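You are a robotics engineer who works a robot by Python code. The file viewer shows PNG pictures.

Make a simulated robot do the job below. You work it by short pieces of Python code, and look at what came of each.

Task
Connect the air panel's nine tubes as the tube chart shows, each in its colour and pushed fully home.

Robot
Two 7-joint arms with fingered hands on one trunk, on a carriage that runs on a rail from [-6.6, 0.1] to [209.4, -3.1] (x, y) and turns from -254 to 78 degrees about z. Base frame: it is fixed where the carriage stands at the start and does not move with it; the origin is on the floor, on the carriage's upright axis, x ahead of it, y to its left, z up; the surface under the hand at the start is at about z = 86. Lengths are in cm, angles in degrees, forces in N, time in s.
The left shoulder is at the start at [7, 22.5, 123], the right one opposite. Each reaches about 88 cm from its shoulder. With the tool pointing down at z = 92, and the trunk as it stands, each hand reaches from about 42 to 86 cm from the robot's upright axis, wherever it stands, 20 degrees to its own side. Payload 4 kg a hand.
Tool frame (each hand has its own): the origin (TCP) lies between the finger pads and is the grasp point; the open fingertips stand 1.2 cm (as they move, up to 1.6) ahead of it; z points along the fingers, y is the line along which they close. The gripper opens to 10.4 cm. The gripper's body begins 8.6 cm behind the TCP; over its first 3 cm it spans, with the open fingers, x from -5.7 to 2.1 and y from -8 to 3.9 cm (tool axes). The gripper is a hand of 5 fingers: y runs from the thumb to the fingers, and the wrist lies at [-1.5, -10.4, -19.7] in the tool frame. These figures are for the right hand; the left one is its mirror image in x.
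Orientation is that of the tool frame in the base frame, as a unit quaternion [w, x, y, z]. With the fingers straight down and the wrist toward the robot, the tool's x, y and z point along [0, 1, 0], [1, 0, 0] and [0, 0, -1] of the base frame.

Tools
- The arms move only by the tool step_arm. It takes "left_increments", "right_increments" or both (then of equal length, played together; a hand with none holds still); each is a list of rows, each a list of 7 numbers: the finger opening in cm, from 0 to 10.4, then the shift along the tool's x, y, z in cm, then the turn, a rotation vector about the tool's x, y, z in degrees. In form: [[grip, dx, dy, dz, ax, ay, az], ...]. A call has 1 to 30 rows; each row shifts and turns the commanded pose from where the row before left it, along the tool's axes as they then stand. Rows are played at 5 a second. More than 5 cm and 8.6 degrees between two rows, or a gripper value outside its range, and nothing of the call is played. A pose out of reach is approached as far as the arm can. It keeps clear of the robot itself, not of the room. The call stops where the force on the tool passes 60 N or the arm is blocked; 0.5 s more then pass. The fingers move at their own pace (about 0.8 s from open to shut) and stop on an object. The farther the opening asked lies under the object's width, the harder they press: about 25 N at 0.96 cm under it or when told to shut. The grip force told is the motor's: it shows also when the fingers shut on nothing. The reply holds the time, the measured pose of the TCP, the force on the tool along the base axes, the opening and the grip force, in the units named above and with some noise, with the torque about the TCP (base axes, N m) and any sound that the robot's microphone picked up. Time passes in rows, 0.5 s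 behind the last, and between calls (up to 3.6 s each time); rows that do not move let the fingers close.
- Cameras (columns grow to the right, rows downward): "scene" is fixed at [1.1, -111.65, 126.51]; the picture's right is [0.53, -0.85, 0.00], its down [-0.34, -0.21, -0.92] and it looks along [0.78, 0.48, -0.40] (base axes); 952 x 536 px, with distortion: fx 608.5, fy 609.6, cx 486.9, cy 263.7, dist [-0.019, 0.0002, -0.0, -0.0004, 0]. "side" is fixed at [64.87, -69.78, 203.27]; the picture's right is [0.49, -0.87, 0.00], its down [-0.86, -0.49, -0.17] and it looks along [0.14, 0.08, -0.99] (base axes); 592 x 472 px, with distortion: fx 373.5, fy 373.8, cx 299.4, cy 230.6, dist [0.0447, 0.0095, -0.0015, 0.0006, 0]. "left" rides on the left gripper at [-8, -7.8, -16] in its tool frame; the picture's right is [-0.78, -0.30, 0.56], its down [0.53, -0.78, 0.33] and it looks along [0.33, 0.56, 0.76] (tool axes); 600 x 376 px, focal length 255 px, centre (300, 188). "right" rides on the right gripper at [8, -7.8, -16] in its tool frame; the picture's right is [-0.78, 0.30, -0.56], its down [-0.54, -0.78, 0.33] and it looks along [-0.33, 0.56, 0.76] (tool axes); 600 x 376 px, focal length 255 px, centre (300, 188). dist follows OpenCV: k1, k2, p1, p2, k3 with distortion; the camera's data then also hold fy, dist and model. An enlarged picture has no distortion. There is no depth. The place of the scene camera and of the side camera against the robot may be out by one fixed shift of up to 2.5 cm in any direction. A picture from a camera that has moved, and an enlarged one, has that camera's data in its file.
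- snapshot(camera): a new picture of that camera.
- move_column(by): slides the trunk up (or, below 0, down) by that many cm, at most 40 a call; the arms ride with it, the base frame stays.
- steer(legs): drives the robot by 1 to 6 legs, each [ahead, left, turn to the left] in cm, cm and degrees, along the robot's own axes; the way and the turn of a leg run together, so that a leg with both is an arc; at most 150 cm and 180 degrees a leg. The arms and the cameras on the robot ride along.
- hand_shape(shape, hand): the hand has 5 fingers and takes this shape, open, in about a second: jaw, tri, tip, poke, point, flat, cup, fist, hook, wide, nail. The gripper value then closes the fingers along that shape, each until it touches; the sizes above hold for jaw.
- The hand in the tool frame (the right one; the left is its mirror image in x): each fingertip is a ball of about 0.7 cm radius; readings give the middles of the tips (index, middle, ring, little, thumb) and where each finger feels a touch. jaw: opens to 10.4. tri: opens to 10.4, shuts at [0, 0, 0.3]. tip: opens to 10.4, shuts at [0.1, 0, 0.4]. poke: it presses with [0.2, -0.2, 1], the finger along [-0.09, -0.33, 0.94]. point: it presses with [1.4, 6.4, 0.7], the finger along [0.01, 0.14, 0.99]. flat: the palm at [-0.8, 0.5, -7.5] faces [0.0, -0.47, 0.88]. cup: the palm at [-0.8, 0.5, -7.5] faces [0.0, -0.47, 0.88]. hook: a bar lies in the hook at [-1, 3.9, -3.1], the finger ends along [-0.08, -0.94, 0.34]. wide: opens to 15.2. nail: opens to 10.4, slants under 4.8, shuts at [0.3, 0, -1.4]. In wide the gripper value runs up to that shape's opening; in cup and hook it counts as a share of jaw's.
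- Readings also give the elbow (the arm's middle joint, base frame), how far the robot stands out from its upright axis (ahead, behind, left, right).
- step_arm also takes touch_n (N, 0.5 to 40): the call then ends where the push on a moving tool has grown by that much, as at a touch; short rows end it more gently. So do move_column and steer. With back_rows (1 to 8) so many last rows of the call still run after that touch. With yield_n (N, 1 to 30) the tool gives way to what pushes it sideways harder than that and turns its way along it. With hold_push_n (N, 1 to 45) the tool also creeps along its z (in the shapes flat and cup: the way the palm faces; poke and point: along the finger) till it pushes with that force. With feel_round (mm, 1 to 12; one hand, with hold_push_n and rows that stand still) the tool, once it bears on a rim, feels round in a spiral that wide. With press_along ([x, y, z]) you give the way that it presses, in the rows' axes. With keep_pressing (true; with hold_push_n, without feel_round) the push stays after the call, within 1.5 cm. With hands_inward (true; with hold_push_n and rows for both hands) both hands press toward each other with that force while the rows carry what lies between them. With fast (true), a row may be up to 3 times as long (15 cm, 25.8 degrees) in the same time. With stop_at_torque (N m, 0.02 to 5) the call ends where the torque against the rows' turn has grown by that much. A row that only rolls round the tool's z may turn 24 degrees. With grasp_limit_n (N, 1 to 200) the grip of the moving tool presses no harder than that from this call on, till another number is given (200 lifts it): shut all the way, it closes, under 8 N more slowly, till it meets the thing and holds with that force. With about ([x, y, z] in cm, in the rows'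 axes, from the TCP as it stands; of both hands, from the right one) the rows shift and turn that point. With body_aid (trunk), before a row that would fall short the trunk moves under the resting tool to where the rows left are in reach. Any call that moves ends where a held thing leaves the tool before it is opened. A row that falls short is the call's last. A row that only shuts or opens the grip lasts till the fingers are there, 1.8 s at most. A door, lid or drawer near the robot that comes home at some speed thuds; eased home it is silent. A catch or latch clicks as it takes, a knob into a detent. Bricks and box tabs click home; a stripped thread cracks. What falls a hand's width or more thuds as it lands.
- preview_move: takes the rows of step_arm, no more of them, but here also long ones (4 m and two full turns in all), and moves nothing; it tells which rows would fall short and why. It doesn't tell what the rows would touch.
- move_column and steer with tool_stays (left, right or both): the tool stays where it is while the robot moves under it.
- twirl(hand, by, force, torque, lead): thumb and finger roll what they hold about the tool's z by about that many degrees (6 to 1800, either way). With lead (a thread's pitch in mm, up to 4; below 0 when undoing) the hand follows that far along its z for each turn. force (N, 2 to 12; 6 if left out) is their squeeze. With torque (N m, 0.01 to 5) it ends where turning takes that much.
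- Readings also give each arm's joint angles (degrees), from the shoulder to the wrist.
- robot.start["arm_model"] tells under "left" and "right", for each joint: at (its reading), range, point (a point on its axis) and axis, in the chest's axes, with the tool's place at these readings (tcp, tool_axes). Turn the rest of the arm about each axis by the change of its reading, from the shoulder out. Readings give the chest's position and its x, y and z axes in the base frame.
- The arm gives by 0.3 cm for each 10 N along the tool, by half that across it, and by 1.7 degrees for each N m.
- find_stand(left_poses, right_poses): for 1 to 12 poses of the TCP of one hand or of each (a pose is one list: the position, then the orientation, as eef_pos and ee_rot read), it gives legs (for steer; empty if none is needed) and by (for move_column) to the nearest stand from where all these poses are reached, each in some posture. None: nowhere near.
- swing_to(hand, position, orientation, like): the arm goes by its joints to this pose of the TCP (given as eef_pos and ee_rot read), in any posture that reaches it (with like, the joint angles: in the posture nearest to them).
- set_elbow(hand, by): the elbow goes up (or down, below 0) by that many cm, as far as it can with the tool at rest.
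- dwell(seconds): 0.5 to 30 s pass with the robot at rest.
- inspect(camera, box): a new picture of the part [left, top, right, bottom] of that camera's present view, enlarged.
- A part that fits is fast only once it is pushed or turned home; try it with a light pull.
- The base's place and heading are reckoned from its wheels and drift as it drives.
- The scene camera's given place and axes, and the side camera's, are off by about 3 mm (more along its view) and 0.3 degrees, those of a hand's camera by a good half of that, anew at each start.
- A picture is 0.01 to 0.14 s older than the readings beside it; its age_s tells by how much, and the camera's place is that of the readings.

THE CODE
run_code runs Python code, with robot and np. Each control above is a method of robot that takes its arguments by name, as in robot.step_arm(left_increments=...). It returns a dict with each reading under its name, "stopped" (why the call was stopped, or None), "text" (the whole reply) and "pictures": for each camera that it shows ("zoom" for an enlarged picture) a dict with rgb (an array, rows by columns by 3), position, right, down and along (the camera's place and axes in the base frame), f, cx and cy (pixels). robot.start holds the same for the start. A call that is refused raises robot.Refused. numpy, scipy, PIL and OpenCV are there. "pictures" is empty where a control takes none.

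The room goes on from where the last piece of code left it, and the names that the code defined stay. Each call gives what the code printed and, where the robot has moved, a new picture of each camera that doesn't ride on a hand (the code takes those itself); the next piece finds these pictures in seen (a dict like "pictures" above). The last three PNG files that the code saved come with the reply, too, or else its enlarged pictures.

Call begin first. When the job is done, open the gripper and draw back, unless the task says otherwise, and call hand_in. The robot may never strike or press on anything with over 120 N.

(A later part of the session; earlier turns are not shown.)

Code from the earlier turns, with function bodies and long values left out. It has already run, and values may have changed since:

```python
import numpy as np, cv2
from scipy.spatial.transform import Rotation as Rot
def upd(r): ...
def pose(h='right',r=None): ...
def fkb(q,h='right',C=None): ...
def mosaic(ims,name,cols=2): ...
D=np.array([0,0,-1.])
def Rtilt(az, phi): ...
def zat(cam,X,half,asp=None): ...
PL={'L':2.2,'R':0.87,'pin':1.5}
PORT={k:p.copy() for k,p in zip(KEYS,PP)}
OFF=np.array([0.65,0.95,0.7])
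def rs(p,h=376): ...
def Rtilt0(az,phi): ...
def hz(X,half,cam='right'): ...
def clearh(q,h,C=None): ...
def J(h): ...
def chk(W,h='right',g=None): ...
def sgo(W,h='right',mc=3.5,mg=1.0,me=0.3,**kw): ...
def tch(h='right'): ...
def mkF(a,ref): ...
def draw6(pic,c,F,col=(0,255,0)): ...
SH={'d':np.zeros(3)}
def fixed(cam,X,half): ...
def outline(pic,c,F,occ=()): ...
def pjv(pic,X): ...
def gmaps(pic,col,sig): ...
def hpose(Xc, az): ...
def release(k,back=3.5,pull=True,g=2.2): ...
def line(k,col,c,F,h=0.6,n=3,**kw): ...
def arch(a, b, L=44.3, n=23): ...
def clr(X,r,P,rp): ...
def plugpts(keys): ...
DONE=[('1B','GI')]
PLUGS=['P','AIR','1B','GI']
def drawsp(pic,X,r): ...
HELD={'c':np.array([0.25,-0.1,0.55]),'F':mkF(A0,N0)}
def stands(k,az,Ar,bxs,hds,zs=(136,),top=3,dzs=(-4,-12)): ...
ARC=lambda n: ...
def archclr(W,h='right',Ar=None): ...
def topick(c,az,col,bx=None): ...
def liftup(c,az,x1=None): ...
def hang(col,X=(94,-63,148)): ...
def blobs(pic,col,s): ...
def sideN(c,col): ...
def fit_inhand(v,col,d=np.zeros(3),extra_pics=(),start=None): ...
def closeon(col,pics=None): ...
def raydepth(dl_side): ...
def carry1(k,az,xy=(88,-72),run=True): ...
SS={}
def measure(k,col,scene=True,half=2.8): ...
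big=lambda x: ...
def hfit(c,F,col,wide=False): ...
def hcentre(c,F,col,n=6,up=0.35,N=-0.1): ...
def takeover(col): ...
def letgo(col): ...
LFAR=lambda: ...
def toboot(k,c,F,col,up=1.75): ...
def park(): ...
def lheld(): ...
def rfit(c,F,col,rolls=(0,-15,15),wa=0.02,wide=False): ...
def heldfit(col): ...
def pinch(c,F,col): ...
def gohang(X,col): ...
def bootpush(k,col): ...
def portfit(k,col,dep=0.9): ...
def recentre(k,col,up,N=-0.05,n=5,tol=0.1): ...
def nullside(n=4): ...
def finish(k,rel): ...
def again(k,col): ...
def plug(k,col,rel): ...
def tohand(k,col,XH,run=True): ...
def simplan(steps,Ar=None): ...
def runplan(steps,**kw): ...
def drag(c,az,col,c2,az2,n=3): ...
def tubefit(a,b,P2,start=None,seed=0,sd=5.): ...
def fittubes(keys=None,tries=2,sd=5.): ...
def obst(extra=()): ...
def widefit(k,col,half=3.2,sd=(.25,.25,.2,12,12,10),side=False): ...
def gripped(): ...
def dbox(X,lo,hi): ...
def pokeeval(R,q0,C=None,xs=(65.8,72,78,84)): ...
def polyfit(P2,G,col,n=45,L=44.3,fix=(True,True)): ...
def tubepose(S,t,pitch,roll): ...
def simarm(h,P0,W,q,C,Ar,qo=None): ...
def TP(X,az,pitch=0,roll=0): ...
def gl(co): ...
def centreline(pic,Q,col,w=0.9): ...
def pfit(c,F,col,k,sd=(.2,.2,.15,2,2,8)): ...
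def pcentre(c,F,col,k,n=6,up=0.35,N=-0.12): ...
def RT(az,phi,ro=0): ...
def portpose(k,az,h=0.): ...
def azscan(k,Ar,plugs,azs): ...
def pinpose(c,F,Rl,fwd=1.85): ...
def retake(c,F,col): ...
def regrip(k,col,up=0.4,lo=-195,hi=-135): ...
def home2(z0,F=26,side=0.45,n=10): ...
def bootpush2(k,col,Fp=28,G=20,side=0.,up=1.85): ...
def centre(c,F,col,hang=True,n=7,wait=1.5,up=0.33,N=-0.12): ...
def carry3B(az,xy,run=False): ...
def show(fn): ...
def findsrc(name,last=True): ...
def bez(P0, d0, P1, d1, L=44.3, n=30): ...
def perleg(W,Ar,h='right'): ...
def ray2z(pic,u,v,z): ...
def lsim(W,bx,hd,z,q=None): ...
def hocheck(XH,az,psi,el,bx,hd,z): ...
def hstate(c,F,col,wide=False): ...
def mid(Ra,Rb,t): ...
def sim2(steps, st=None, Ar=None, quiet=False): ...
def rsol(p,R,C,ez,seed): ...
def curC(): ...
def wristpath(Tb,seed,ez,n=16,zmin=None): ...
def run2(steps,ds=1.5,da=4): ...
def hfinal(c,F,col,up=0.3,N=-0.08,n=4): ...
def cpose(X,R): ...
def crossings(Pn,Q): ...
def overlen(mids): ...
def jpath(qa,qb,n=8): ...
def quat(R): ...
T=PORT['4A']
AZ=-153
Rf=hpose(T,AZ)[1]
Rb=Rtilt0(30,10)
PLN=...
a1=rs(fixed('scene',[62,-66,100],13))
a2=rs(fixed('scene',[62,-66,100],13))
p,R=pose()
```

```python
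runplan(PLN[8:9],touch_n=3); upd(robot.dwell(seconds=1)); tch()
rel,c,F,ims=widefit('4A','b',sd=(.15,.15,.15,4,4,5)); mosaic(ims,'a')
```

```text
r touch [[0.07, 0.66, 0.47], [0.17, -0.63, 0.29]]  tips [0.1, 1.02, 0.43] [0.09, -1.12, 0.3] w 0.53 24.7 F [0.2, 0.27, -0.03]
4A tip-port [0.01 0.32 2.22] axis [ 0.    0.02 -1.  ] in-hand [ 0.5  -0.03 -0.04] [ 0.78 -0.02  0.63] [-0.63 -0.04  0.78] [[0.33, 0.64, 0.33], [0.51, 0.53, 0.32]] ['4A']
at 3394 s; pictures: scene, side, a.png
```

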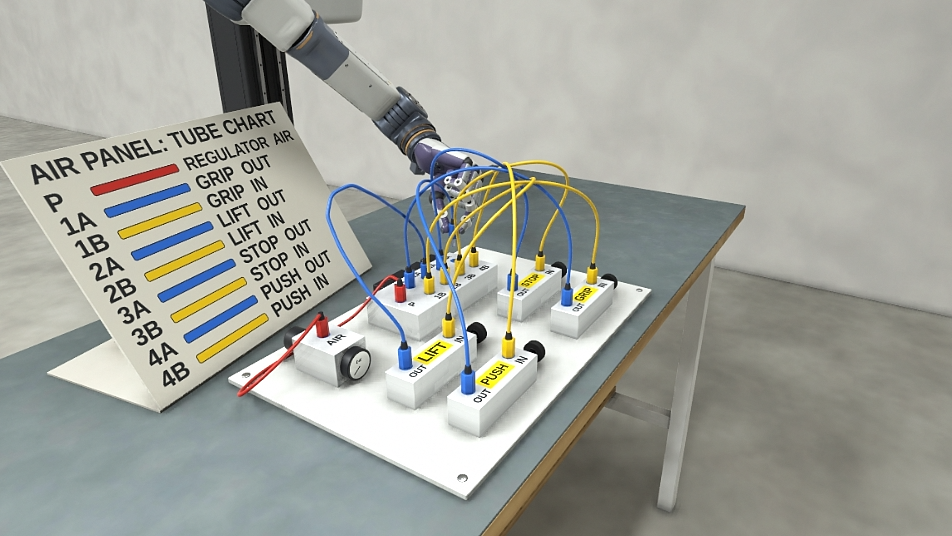

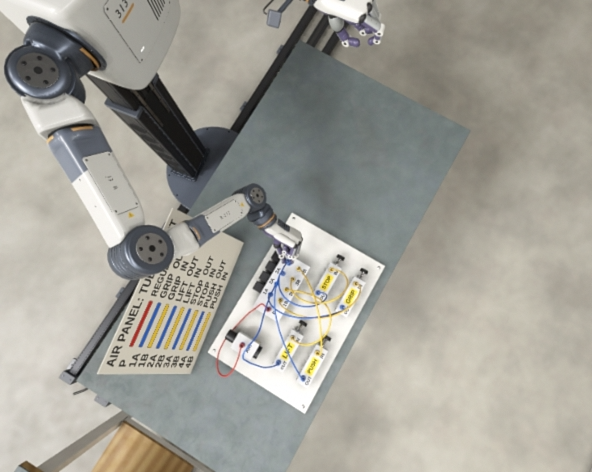

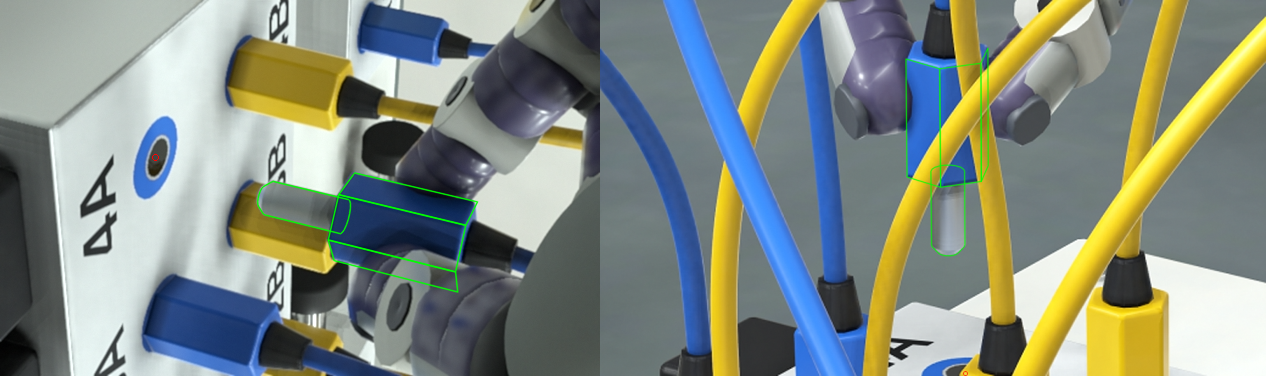

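```python
print(findsrc('measure')[1]); print(findsrc('aim')[1]); print(findsrc('widefit')[1])
x=findsrc('plug'); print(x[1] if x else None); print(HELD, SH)
```

```text
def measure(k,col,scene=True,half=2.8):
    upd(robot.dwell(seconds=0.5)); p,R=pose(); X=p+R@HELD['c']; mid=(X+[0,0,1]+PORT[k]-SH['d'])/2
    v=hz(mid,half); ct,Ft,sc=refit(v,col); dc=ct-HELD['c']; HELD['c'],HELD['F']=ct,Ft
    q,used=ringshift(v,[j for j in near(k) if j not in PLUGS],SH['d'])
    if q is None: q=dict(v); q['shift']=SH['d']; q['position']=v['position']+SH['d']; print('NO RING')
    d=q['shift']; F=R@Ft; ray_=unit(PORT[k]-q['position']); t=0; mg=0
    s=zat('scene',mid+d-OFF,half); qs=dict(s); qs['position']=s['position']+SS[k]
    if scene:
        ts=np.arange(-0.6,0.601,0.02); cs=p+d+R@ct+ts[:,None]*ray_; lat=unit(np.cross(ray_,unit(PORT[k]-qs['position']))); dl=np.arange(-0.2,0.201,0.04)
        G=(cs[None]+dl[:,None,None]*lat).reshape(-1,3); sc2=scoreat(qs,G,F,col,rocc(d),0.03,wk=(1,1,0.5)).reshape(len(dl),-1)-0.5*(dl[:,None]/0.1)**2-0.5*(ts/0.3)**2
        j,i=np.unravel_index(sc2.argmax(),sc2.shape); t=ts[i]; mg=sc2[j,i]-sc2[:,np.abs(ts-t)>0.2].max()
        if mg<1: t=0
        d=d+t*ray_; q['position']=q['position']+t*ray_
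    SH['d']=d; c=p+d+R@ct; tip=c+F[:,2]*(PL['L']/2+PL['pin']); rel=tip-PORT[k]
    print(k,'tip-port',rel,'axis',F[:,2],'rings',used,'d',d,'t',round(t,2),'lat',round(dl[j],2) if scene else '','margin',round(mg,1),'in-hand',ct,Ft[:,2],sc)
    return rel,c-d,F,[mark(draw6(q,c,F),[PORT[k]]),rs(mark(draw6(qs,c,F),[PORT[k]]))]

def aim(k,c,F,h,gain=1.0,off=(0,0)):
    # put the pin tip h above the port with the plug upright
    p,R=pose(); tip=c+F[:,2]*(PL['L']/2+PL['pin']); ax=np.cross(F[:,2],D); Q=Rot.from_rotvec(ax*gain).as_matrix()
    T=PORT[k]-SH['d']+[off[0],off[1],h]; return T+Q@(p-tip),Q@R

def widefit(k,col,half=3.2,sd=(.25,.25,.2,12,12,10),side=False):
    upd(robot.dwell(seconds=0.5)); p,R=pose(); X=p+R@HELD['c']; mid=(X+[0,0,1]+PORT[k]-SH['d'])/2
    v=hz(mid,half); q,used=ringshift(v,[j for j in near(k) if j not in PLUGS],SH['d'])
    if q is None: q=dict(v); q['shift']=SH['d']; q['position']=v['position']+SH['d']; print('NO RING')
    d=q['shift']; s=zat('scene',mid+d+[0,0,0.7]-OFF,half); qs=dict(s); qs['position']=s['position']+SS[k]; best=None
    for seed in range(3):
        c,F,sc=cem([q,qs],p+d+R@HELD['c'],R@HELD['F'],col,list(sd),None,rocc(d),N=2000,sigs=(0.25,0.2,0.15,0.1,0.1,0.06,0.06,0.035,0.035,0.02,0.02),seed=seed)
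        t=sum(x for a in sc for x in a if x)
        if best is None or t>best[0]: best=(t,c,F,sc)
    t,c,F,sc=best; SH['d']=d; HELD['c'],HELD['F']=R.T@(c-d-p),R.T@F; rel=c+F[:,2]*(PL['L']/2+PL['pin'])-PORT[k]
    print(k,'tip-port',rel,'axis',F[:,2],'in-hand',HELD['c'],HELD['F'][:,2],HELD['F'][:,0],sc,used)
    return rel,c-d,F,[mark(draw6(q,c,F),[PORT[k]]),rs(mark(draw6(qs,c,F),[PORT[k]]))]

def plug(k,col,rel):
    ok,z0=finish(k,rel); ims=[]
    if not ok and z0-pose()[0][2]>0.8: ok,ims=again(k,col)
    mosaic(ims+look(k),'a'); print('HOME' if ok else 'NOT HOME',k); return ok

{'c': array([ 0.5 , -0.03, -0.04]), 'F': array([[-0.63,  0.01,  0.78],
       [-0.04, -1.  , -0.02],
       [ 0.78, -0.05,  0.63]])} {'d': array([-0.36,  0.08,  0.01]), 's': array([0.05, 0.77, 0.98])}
at 3394 s; pictures: none, as the robot has not moved
```

```python
p,R=pose(); cw=c+SH['d']; HELD['c']=np.array([0.35,-0.05,0.51]); SH['d']=cw-(p+R@HELD['c']); print(SH['d'])
rel,c,F,ims=measure('4A','b')
rel,c,F,ims=line('4A','b',c,F); tch(); mosaic(ims,'a')
```

```text
[0.1  0.3  0.25]
4A tip-port [-0.01  0.31  2.24] axis [ 0.01  0.05 -1.  ] rings ['4A'] d [-0.12  0.38  0.2 ] t 0.12 lat 0.0 margin 16.1 in-hand [0.34 0.17 0.4 ] [ 0.79 -0.04  0.61] [[0.42, 0.63, 0.42]]
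4A tip-port [0.02 0.03 0.68] axis [ 0.01  0.01 -1.  ] rings ['4A'] d [-0.01  0.31  0.07] t 0.28 lat 0.0 margin 14.7 in-hand [0.19 0.03 0.4 ] [ 0.8  -0.04  0.6 ] [[0.41, 0.62, 0.38]]
   r touch [[0.1, 0.63, 0.42], [0.09, -0.69, 0.31]]  tips [0.1, 1.02, 0.43] [0.09, -1.12, 0.3] w 0.53 25.1 F [0.37, -0.19, -0.24]
at 3398 s; pictures: scene, side, a.png
```

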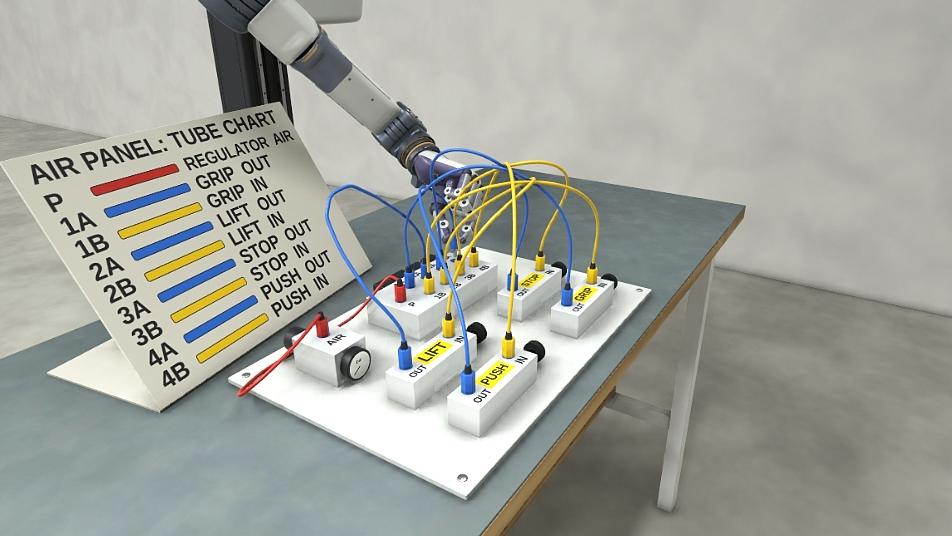

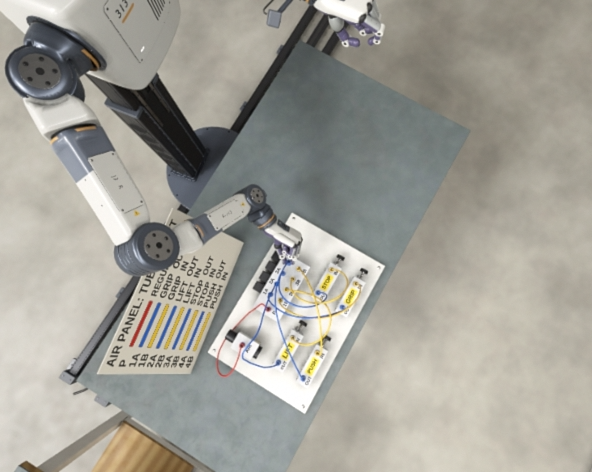

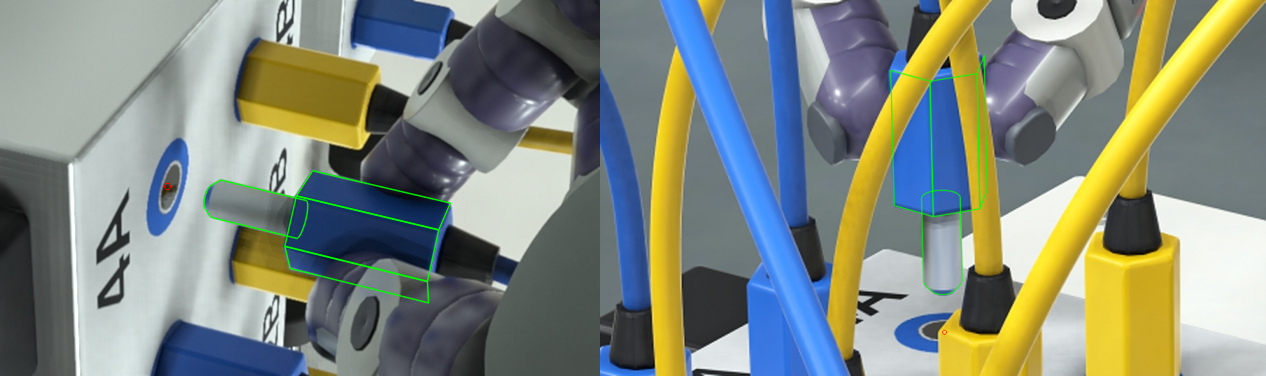

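```python
plug('4A','b',rel)
```

```text
STOPPED: stopped in row 9 (right hand): the force on the tool changed by as much as was asked; the commanded pose now lies on the row's line, as far along as the tool got
depth 0.53 [-0.6, -0.4, 0.6]
depth 1.07 [-0.6, 0.3, 6.8] {} []
   r touch [[0.11, 0.59, 0.39], [-0.08, -0.71, 0.22]]  tips [0.1, 1.02, 0.43] [-0.01, -1.07, 0.25] w 0.52 25.0 F [-0.25, 0.46, 4.95]
push 27 depth 2.21 [-1.3, 5.6, 23.6] ['heard: snap']
   r touch [[0.16, 0.68, 0.46], [-0.56, -0.6, 0.23]]  tips [0.1, 1.02, 0.43] [-0.65, -0.99, 0.27] w 0.56 25.0 F [-1.18, 2.85, 16.65]
[ 2.68 -1.    1.34]
HOME 4A
at 3411 s; pictures: scene, side, a.png
```

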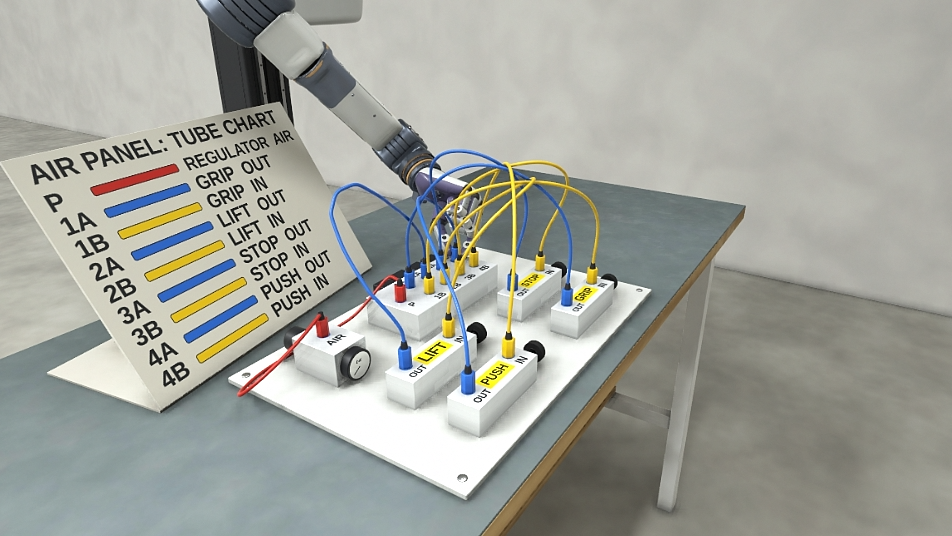

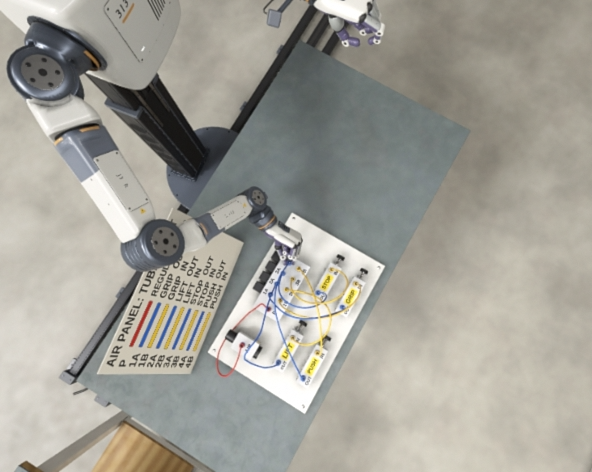

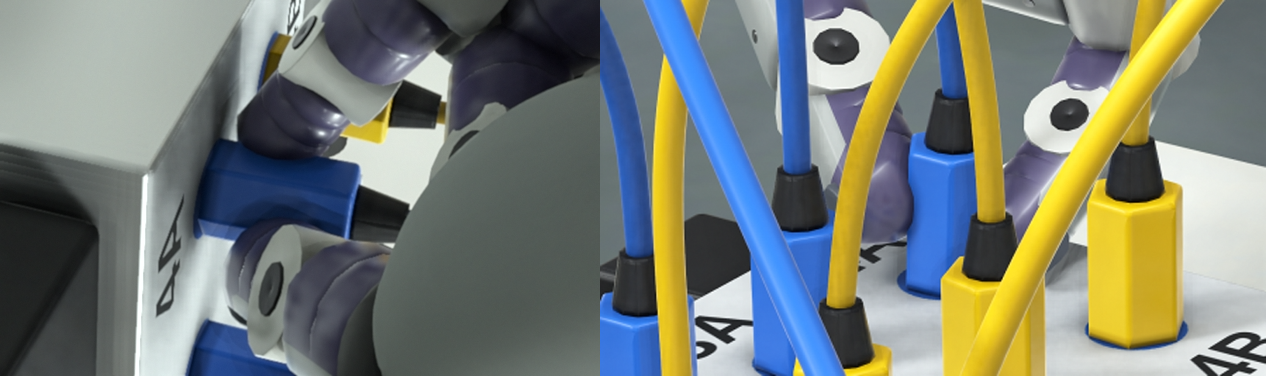

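```python
release('4A',g=2.0); PLUGS.append('4A'); DONE.append(('4A','PO'))
p,R=pose(); W=[(p+[6,1.5,2.5],R)]; print(chk(W)); sgo(W,g=2.4); upd(robot.dwell(seconds=2))
print(len(PLUGS),PLUGS)
v1=hz(np.array([66,-63.2,92.]),8)
def lab(p,t):
    im=np.ascontiguousarray(p['rgb']).copy(); h,w=im.shape[:2]; s=min(h,w); im=cv2.resize(im[(h-s)//2:(h+s)//2,(w-s)//2:(w+s)//2],(260,260)); cv2.putText(im,t,(5,24),cv2.FONT_HERSHEY_SIMPLEX,0.8,(255,0,255),2); return im
keys=['P','AIR','1A','GO','1B','GI','2A','LO','2B','LI','3A','SO','3B','SI','4A','PO','4B','PI']
T_=[lab(fixed('scene',PORT[k]+[0,0,1.2],2.4),k) for k in keys]
from PIL import Image
Image.fromarray(np.vstack([np.hstack(T_[i:i+6]) for i in range(0,18,6)])).save('plugs.png'); Image.fromarray(v1['rgb']).save('hand.png')
```

```text
pull [3.45, -2.44, -0.11] rose -0.02
miss 0.31 0.0
   r touch None  tips [0.05, 1.75, 0.3] [0.01, -1.78, 0.29] w 2.03 0.0 F [-0.6, -0.3, 0.0]
{'chart': 7.1, 'err': 0.0, 'gap': 27.3, 'low': 99.8, 'jm': 26.0, 'q': [67, 35, -115, 102, 1, -89, 62], 'pv': 'every row is in reach'}
18 ['P', 'AIR', '1B', 'GI', '1A', 'GO', '2B', 'LI', '2A', 'LO', '3A', 'SO', '3B', 'SI', 'PI', '4B', 'PO', '4A']
at 3419 s; pictures: scene, side, plugs.png, hand.png
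```

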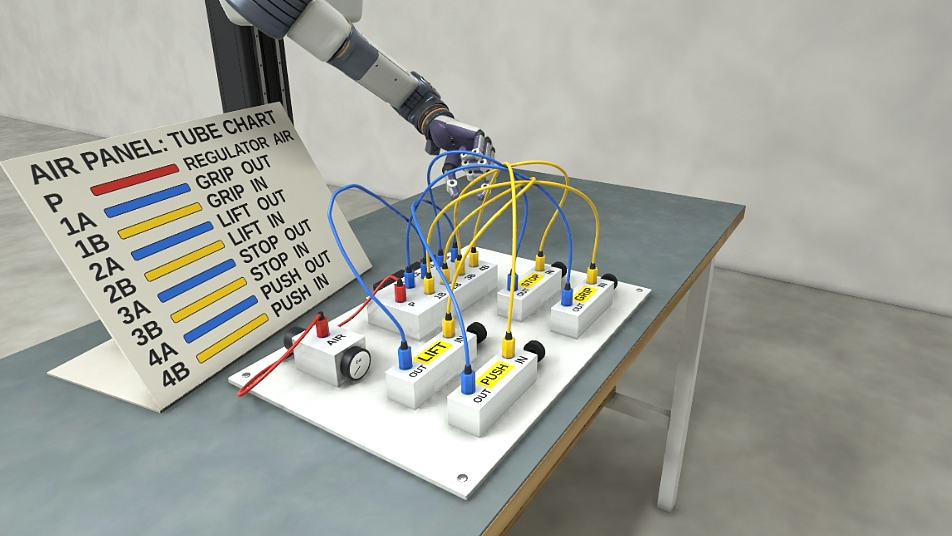

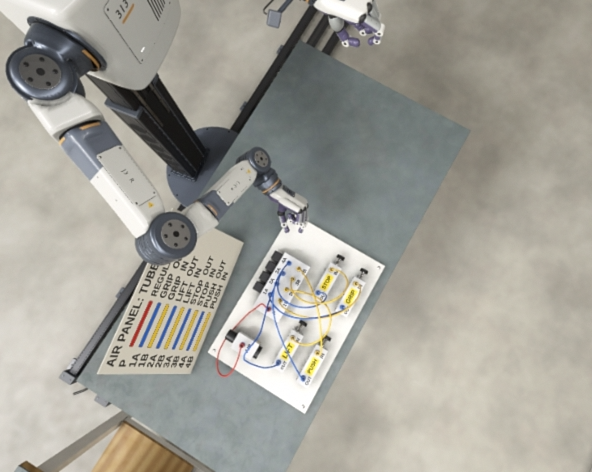

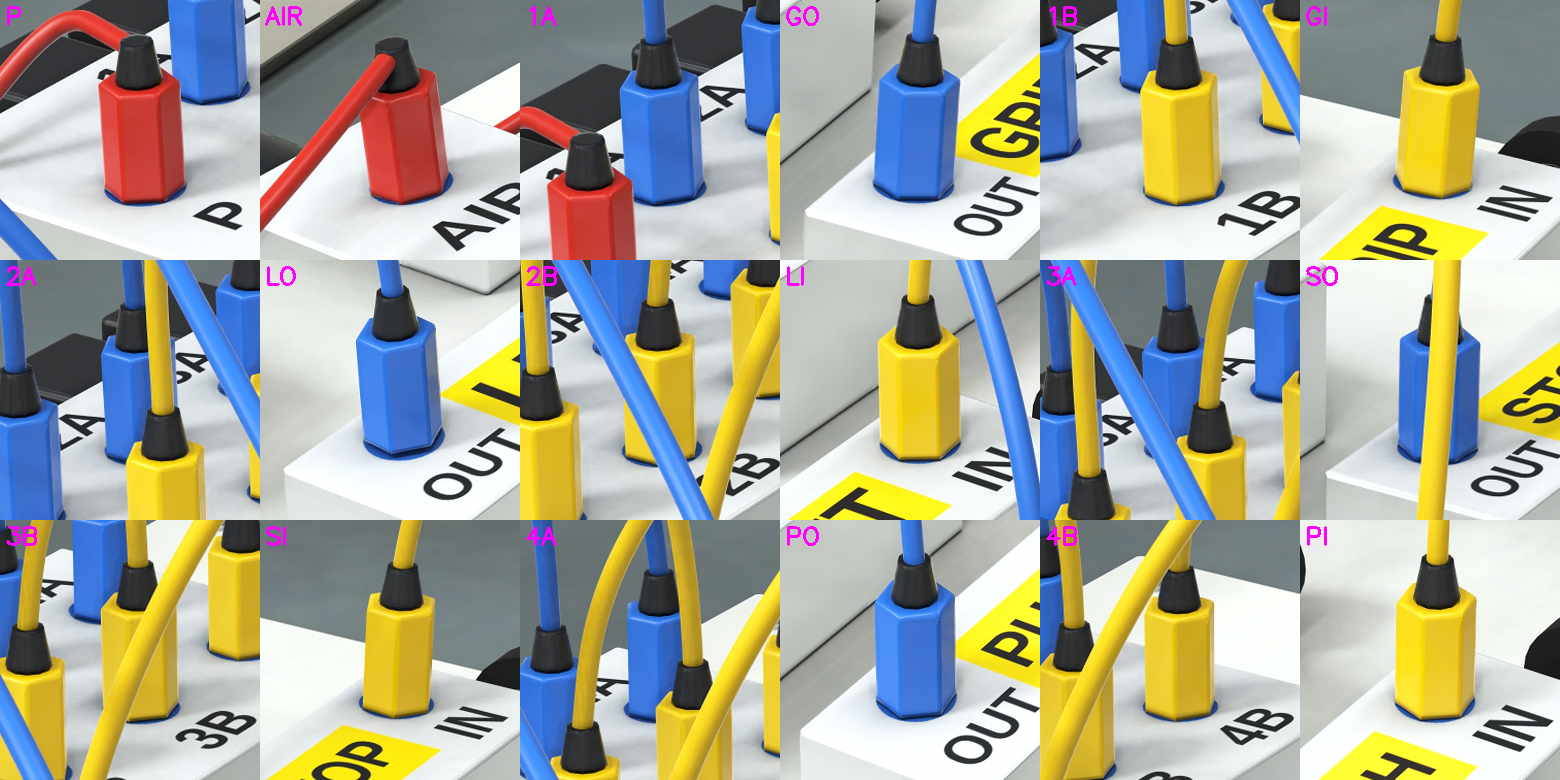

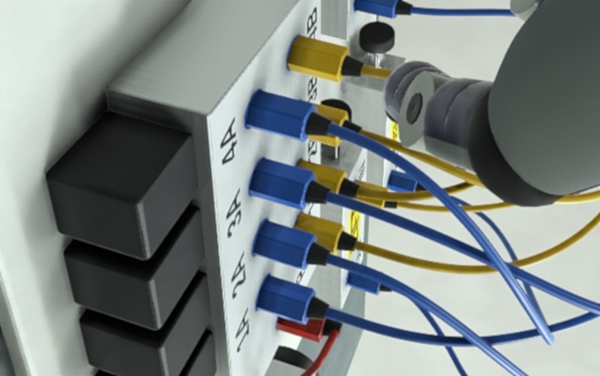

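```python
p,R=pose(); sgo([(np.array([90,-62,112.]),Rtilt(180,35))],g=2.6)
x=findsrc('portfit'); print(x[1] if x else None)
def lab2(p,t,n=520):
    im=np.ascontiguousarray(p['rgb']).copy(); h,w=im.shape[:2]; s=min(h,w); im=cv2.resize(im[(h-s)//2:(h+s)//2,(w-s)//2:(w+s)//2],(n,n)); cv2.putText(im,t,(5,24),cv2.FONT_HERSHEY_SIMPLEX,0.8,(255,0,255),2); return im
Image.fromarray(np.hstack([lab2(fixed('scene',PORT[k]+[0,0,1.2],2.2),k) for k in ('LO','PO','GO')])).save('plugs.png')
a=fixed('scene',[46,-59,92],9); b=fixed('side',[46,-59,91],15); mosaic([a,b],'red')
```

```text
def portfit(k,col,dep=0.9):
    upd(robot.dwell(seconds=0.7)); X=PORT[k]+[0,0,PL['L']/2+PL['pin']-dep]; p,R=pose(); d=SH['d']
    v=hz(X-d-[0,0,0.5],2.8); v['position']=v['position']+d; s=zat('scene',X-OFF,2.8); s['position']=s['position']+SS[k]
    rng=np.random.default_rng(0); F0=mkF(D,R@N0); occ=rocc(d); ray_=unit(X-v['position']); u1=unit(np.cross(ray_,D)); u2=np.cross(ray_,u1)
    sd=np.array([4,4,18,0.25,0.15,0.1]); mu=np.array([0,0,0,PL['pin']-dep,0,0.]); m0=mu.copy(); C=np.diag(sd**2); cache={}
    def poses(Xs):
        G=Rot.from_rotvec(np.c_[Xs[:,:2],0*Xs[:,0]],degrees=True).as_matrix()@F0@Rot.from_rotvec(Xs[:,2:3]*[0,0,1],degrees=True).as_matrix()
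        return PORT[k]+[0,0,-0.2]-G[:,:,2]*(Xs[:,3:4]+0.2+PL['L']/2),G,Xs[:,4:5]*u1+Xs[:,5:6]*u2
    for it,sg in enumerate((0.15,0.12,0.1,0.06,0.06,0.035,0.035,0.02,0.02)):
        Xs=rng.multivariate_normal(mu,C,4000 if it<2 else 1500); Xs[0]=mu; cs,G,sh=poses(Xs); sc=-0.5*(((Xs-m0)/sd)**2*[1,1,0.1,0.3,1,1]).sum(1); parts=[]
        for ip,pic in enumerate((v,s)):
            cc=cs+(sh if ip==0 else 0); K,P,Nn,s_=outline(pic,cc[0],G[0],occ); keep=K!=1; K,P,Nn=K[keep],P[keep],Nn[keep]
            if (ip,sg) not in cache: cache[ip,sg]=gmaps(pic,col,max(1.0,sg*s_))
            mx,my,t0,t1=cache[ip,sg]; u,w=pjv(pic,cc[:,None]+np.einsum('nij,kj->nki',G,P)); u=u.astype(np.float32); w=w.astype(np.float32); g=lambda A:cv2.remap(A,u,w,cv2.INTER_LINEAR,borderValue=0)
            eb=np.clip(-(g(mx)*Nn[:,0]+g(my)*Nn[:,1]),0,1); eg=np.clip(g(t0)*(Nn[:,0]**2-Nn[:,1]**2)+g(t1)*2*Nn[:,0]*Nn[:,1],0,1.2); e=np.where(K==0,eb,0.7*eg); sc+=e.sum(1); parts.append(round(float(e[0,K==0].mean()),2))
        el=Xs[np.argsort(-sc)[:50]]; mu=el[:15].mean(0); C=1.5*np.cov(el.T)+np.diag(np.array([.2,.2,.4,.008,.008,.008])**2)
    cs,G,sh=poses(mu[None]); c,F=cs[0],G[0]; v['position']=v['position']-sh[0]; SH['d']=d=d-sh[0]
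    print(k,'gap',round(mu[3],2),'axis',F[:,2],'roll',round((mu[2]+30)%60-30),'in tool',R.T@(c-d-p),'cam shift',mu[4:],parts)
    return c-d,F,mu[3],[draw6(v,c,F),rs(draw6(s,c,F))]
at 3421 s; pictures: scene, side, plugs.png, red.png
```

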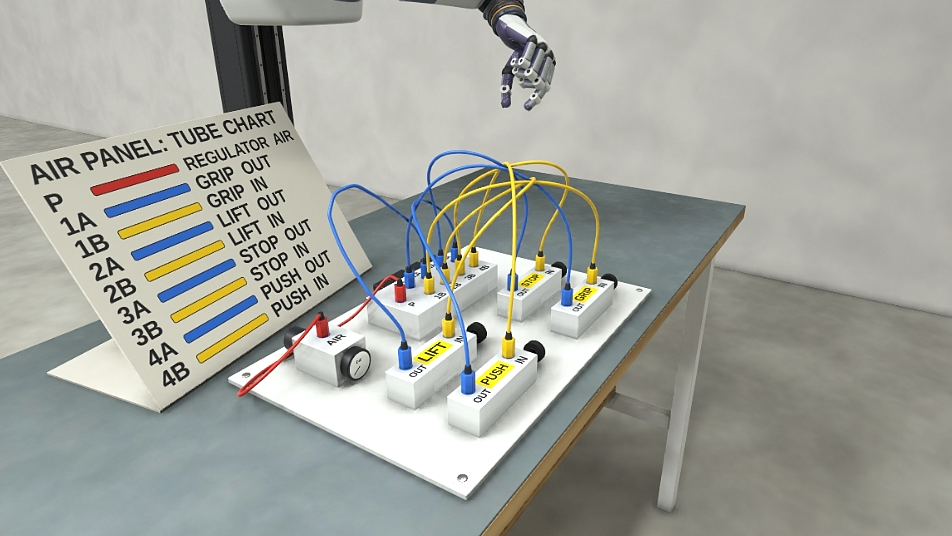

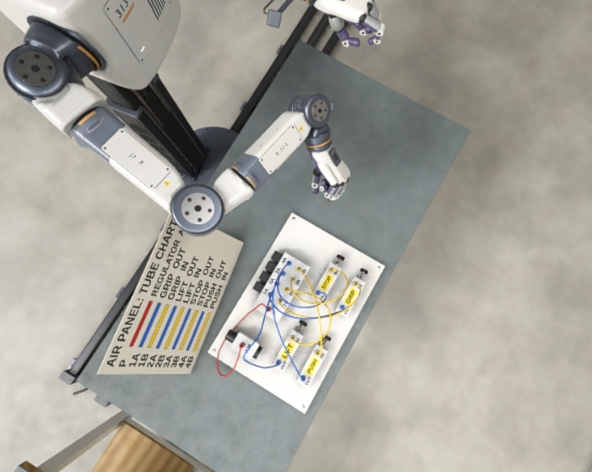

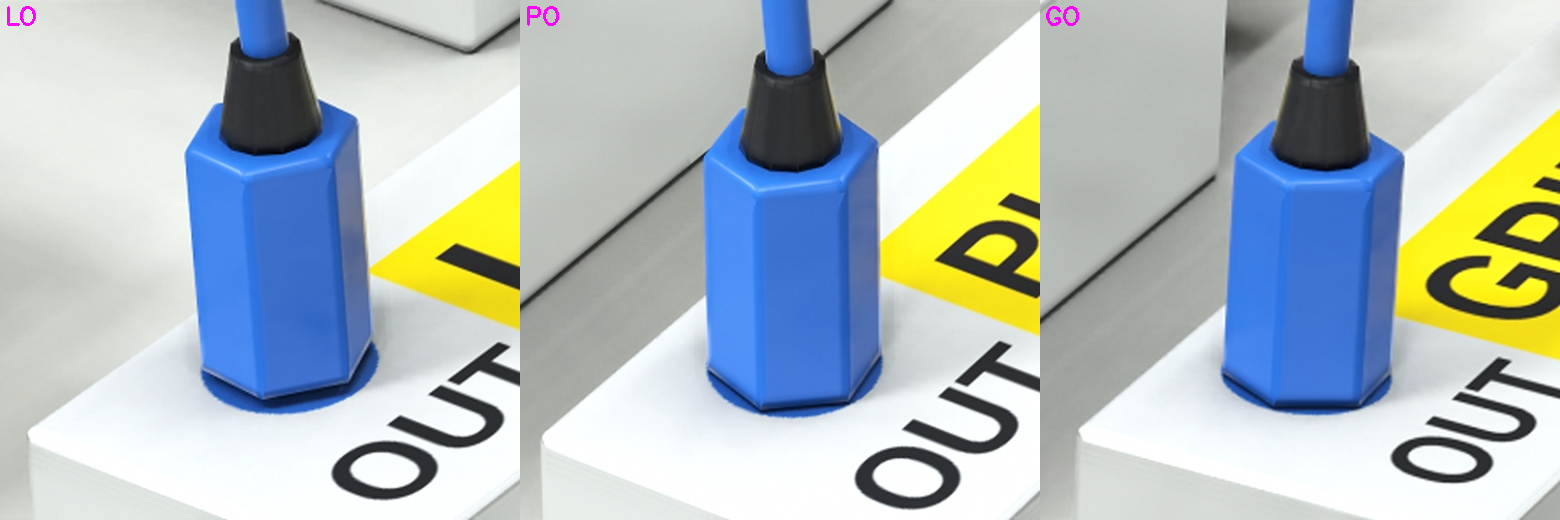

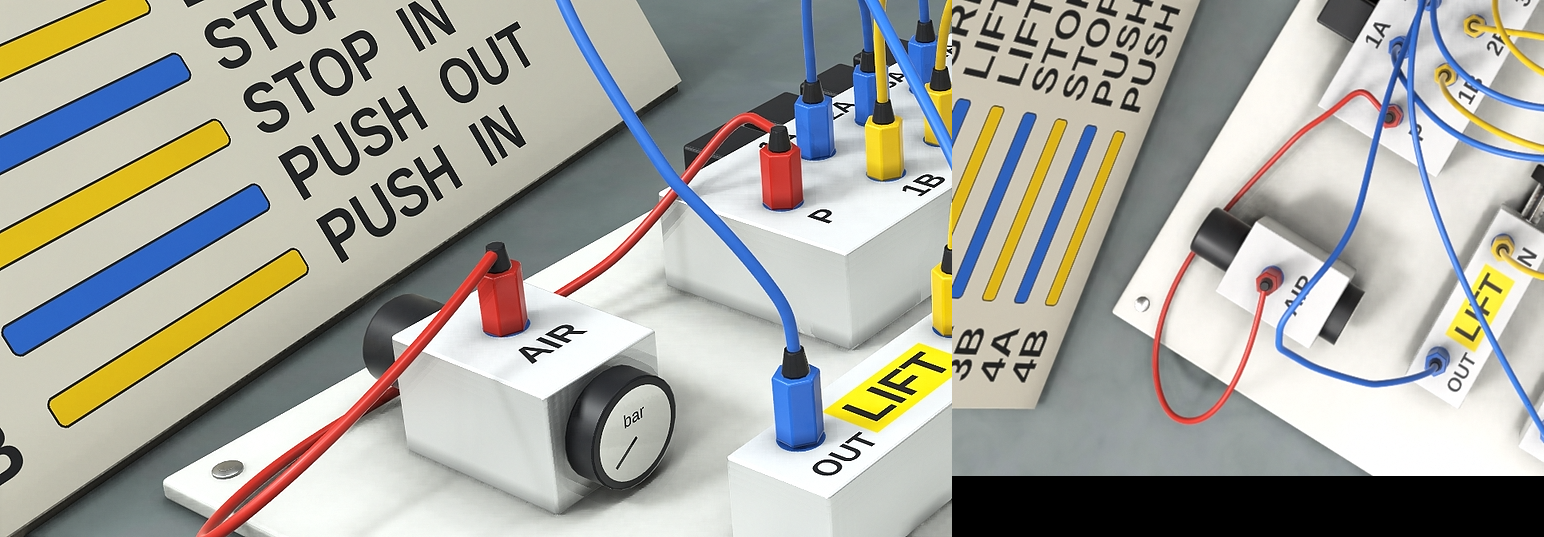

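```python
COL={'P':'r','AIR':'r'}; COL.update({k:'b' for k in ('1A','2A','3A','4A','GO','LO','SO','PO')}); COL.update({k:'y' for k in ('1B','2B','3B','4B','GI','LI','SI','PI')})
def gapfit(k,seed=0):
    col=COL[k]; X=PORT[k]+[0,0,1.3]; s=zat('scene',X-OFF,2.4); s['position']=s['position']+SS[k]
    rng=np.random.default_rng(seed); F0=mkF(D,np.array([1.,0,0])); sd=np.array([2,2,20,0.2]); mu=np.array([0,0,0,0.05]); m0=mu.copy(); C=np.diag(sd**2); cache={}
    def poses(Xs):
        G=Rot.from_rotvec(np.c_[Xs[:,:2],0*Xs[:,0]],degrees=True).as_matrix()@F0@Rot.from_rotvec(Xs[:,2:3]*[0,0,1],degrees=True).as_matrix()
        return PORT[k]+[0,0,-0.6]-G[:,:,2]*(Xs[:,3:4]+0.6+PL['L']/2),G
    best=None
    for r0 in (-20,0,20):
        mu=np.array([0,0,r0,0.05]); C=np.diag(np.array([2,2,8,0.15])**2)
        for it,sg in enumerate((0.1,0.06,0.06,0.035,0.035,0.02,0.02)):
            Xs=rng.multivariate_normal(mu,C,1000); Xs[0]=mu; cs,G=poses(Xs); sc=-0.5*(((Xs-m0)/sd)**2*[1,1,0,0.3]).sum(1)
            K,P,Nn,s_=outline(s,cs[0],G[0],[]); keep=K!=1; K,P,Nn=K[keep],P[keep],Nn[keep]
            if sg not in cache: cache[sg]=gmaps(s,col,max(1.0,sg*s_))
            mx,my,t0,t1=cache[sg]; u,w=pjv(s,cs[:,None]+np.einsum('nij,kj->nki',G,P)); u=u.astype(np.float32); w=w.astype(np.float32); g=lambda A:cv2.remap(A,u,w,cv2.INTER_LINEAR,borderValue=0)
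            eb=np.clip(-(g(mx)*Nn[:,0]+g(my)*Nn[:,1]),0,1); eg=np.clip(g(t0)*(Nn[:,0]**2-Nn[:,1]**2)+g(t1)*2*Nn[:,0]*Nn[:,1],0,1.2); e=np.where(K==0,eb,0.7*eg); sc+=e.sum(1)
            el=Xs[np.argsort(-sc)[:40]]; mu=el[:12].mean(0); C=1.5*np.cov(el.T)+np.diag(np.array([.15,.15,.4,.006])**2); top=float(e[np.argmax(sc)].mean())
        if best is None or top>best[0]: best=(top,mu)
    top,mu=best; cs,G=poses(mu[None]); return mu,top,draw6(s,cs[0],G[0])
T_=[]
for k in keys:
    mu,top,im=gapfit(k); print(k,'gap %.2f tilt %.1f %.1f score %.2f'%(mu[3],mu[0],mu[1],top)); T_.append(lab(im if isinstance(im,dict) else {'rgb':im},k))
Image.fromarray(np.vstack([np.hstack(T_[i:i+6]) for i in range(0,18,6)])).save('plugs.png')
```

```text
Traceback (most recent call last):
  File "code412", line 22, in <module>
    mu,top,im=gapfit(k); print(k,'gap %.2f tilt %.1f %.1f score %.2f'%(mu[3],mu[0],mu[1],top)); T_.append(lab(im if isinstance(im,dict) else {'rgb':im},k))
              ~~~~~~^^^
  File "code412", line 3, in gapfit
    col=COL[k]; X=PORT[k]+[0,0,1.3]; s=zat('scene',X-OFF,2.4); s['position']=s['position']+SS[k]
                                                                                           ~~^^^
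KeyError: 'P'
at 3421 s; pictures: 4363_zoom.png
```

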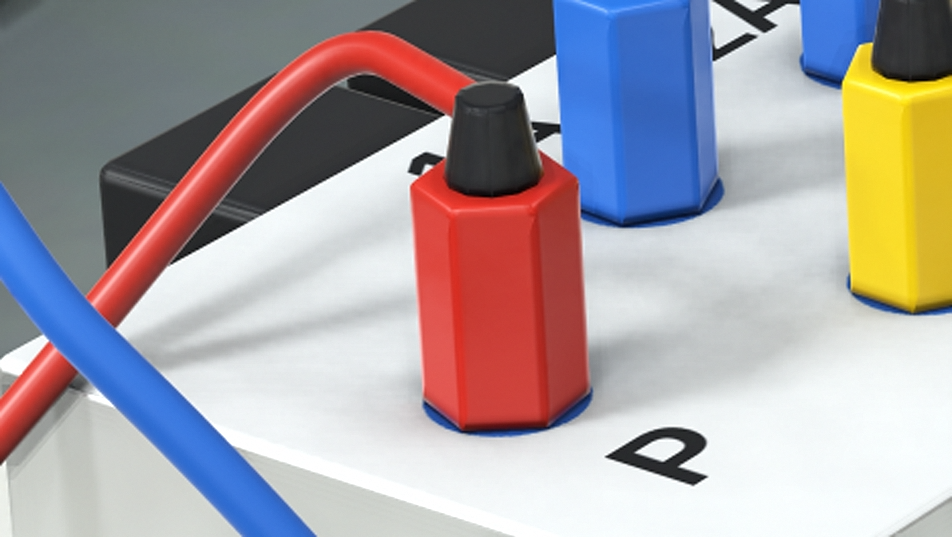

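```python
print(list(SS))
for k in keys:
    if k not in SS: SS[k]=SS[min([j for j in SS if j in PORT],key=lambda j:np.linalg.norm(PORT[j]-PORT[k]))].copy()
T_=[]
for k in keys:
    mu,top,im=gapfit(k); print(k,'gap %.2f tilt %.1f %.1f score %.2f'%(mu[3],mu[0],mu[1],top)); T_.append(lab(im if isinstance(im,dict) else {'rgb':im},k))
Image.fromarray(np.vstack([np.hstack(T_[i:i+6]) for i in range(0,18,6)])).save('plugs.png')
```

```text
['1A', '3A', '4A', '2B', '3B', '4B', 'LO', 'LI', 'PO', 'PI', 'SO', 'SI', 'GO', '2A']
P gap 0.11 tilt 1.6 -2.8 score 0.80
AIR gap -0.03 tilt 0.4 -3.1 score 0.50
1A gap -0.04 tilt 0.9 -1.8 score 0.60
GO gap 0.03 tilt 0.1 0.1 score 0.71
1B gap 0.07 tilt 0.4 -1.3 score 0.75
GI gap 0.11 tilt 2.0 -1.1 score 0.70
2A gap 0.06 tilt 0.6 -1.9 score 0.50
LO gap -0.14 tilt -0.9 -0.5 score 0.52
2B gap 0.05 tilt 0.7 -1.7 score 0.56
LI gap 0.05 tilt 1.0 -0.7 score 0.82
3A gap -0.12 tilt 0.3 -0.6 score 0.26
SO gap 0.03 tilt 0.2 0.1 score 0.74
3B gap 0.07 tilt 0.4 -1.3 score 0.69
SI gap 0.02 tilt 1.0 -1.1 score 0.77
4A gap -0.06 tilt 0.1 0.3 score 0.42
PO gap -0.15 tilt -1.3 1.0 score 0.63
4B gap 0.04 tilt 1.0 -1.8 score 0.70
PI gap 0.05 tilt 0.6 -1.0 score 0.81
at 3421 s; pictures: plugs.png
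```

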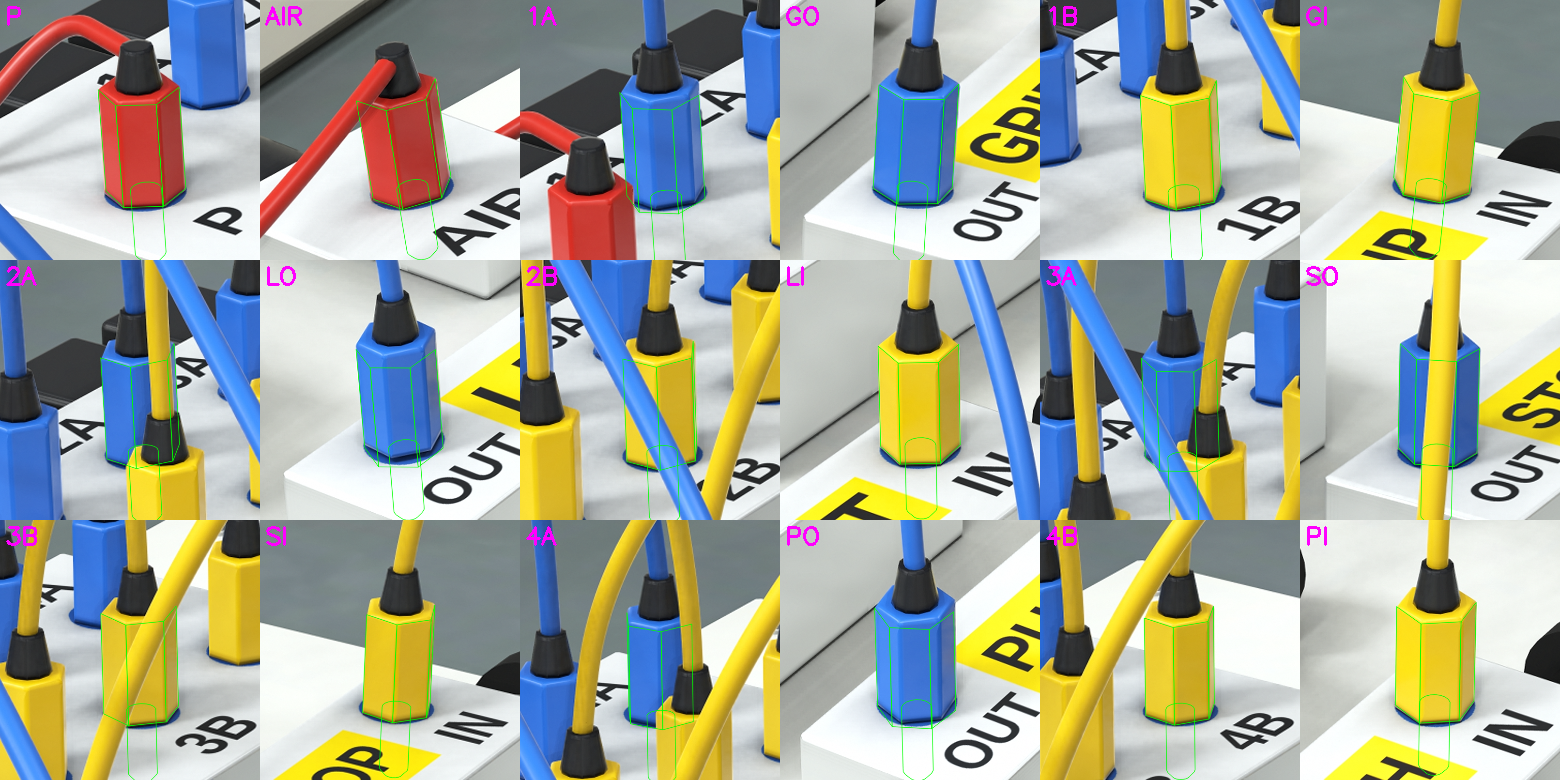

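```python
print(findsrc('sgo'))
r = robot.dwell(seconds=0.5)
print(r['text'])
```

```text
(54, "def sgo(W,h='right',mc=3.5,mg=1.0,me=0.3,**kw):\n    o=chk(W,h,kw.get('g'))\n    if o['chart']<mc or o['err']>me or o['gap']<mg or o['low']<88 or 'every row' not in o['pv']:\n        print('NOT SAFE',h,o); raise RuntimeError('unsafe path')\n    return go(W,h,**kw)\n")
time: 3421.5
left_eef_pos: [116.72, -56.13, 132.68]
left_ee_rot: [0.3, 0.952, 0.048, 0.017]
left_ft_force: [0.0, -0.1, -0.1]
left_mean force: [-0.3, -0.13, 0.1]
left_wrist_torque: [-0.02, 0.05, -0.04]
left_grip_width: 2.04
left_gripper_force: 0.0
left_shape: nail
left_fingertips: [[-0.36, 1.72, -1.37], [0.82, -0.43, -4.73], [2.53, -0.66, -5.5], [3.59, -0.89, -6.24], [-0.32, -1.84, -1.41]]
left_joint angles: [81.7, 45.4, -76.5, 130.5, 19.6, -85.7, 78.2]
left_elbow: [146.59, -26.52, 137.35]
right_eef_pos: [90.04, -62.13, 111.93]
right_ee_rot: [0.0, 0.953, 0.0, -0.304]
right_ft_force: [0.3, -0.4, 0.5]
right_mean force: [-0.04, 0.04, -0.36]
right_wrist_torque: [0.0, 0.01, 0.01]
right_grip_width: 2.47
right_gripper_force: 0.1
right_shape: tip
right_fingertips: [[-0.02, 1.85, 0.43], [-0.92, -0.38, -4.65], [-2.47, -0.69, -5.62], [-3.62, -0.83, -6.24], [-0.02, -2.15, 0.33]]
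right_joint angles: [75.0, 21.8, -90.5, 92.5, 31.0, -106.4, 62.6]
right_elbow: [69.36, -43.8, 132.54]
trunk travel left (down, up): [-90.2, 3.8]
robot x, y, heading: [96.89, -1.35, -82.0]
stands out: [64.0, 32.0, 134.8, 125.9]
chest position: [96.87, -1.44, 140.66]
chest axes: [[0.1416, -0.9899, 0.0], [0.9899, 0.1416, -0.0002], [0.0002, 0.0, 1.0]]
at 3421 s; pictures: scene, side
```

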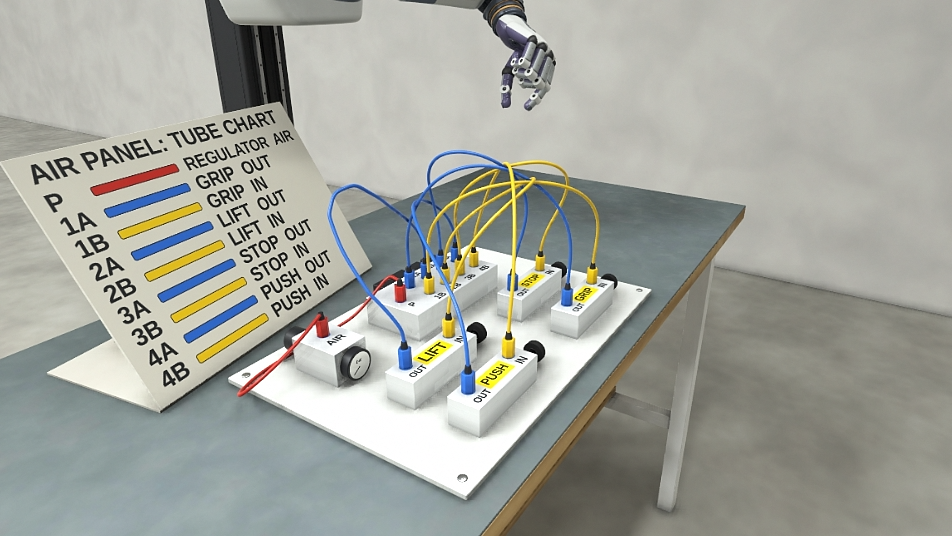

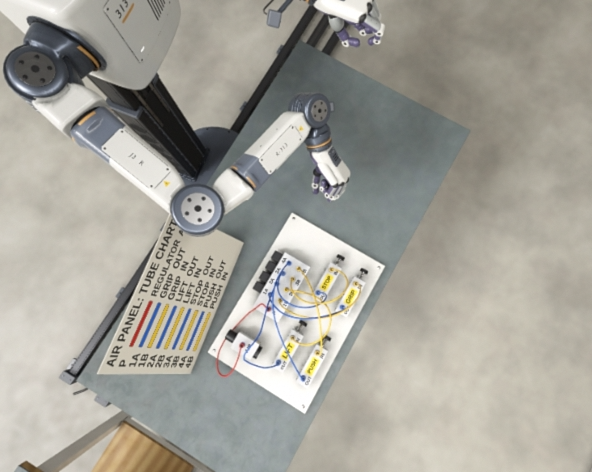

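```python
try:
    r = sgo([(np.array([94,-60,122.]),Rtilt(180,35))],g=6)
except Exception as e:
    print('ERR',e)
r = robot.step_arm(left_increments=[[6,0,0,0,0,0,0]]*3)
print(r['stopped'], r['left_eef_pos'], r['left_grip_width'], r['right_eef_pos'], r['right_grip_width'])
r = robot.dwell(seconds=3)
print(r['text'][-400:])
a = robot.inspect(camera='scene', box=[230,130,660,450])
b = robot.inspect(camera='side', box=[200,205,400,420])
```

```text
None [116.63, -56.12, 132.74] 5.96 [94.13, -59.96, 122.05] 5.99
69, -5.62], [-3.62, -0.83, -6.24], [-0.03, -3.81, 0.32]]
right_joint angles: [91.9, 16.7, -95.8, 94.9, 49.1, -110.8, 68.3]
right_elbow: [72.25, -45.62, 142.12]
trunk travel left (down, up): [-90.7, 3.3]
robot x, y, heading: [96.89, -1.35, -82.0]
stands out: [63.4, 32.0, 134.8, 125.9]
chest position: [96.88, -1.47, 141.13]
chest axes: [[0.1416, -0.9899, 0.0], [0.9899, 0.1416, 0.0], [0.0, 0.0, 1.0]]
at 3427 s; pictures: scene, side, 4388_zoom.png, 4389_zoom.png
```

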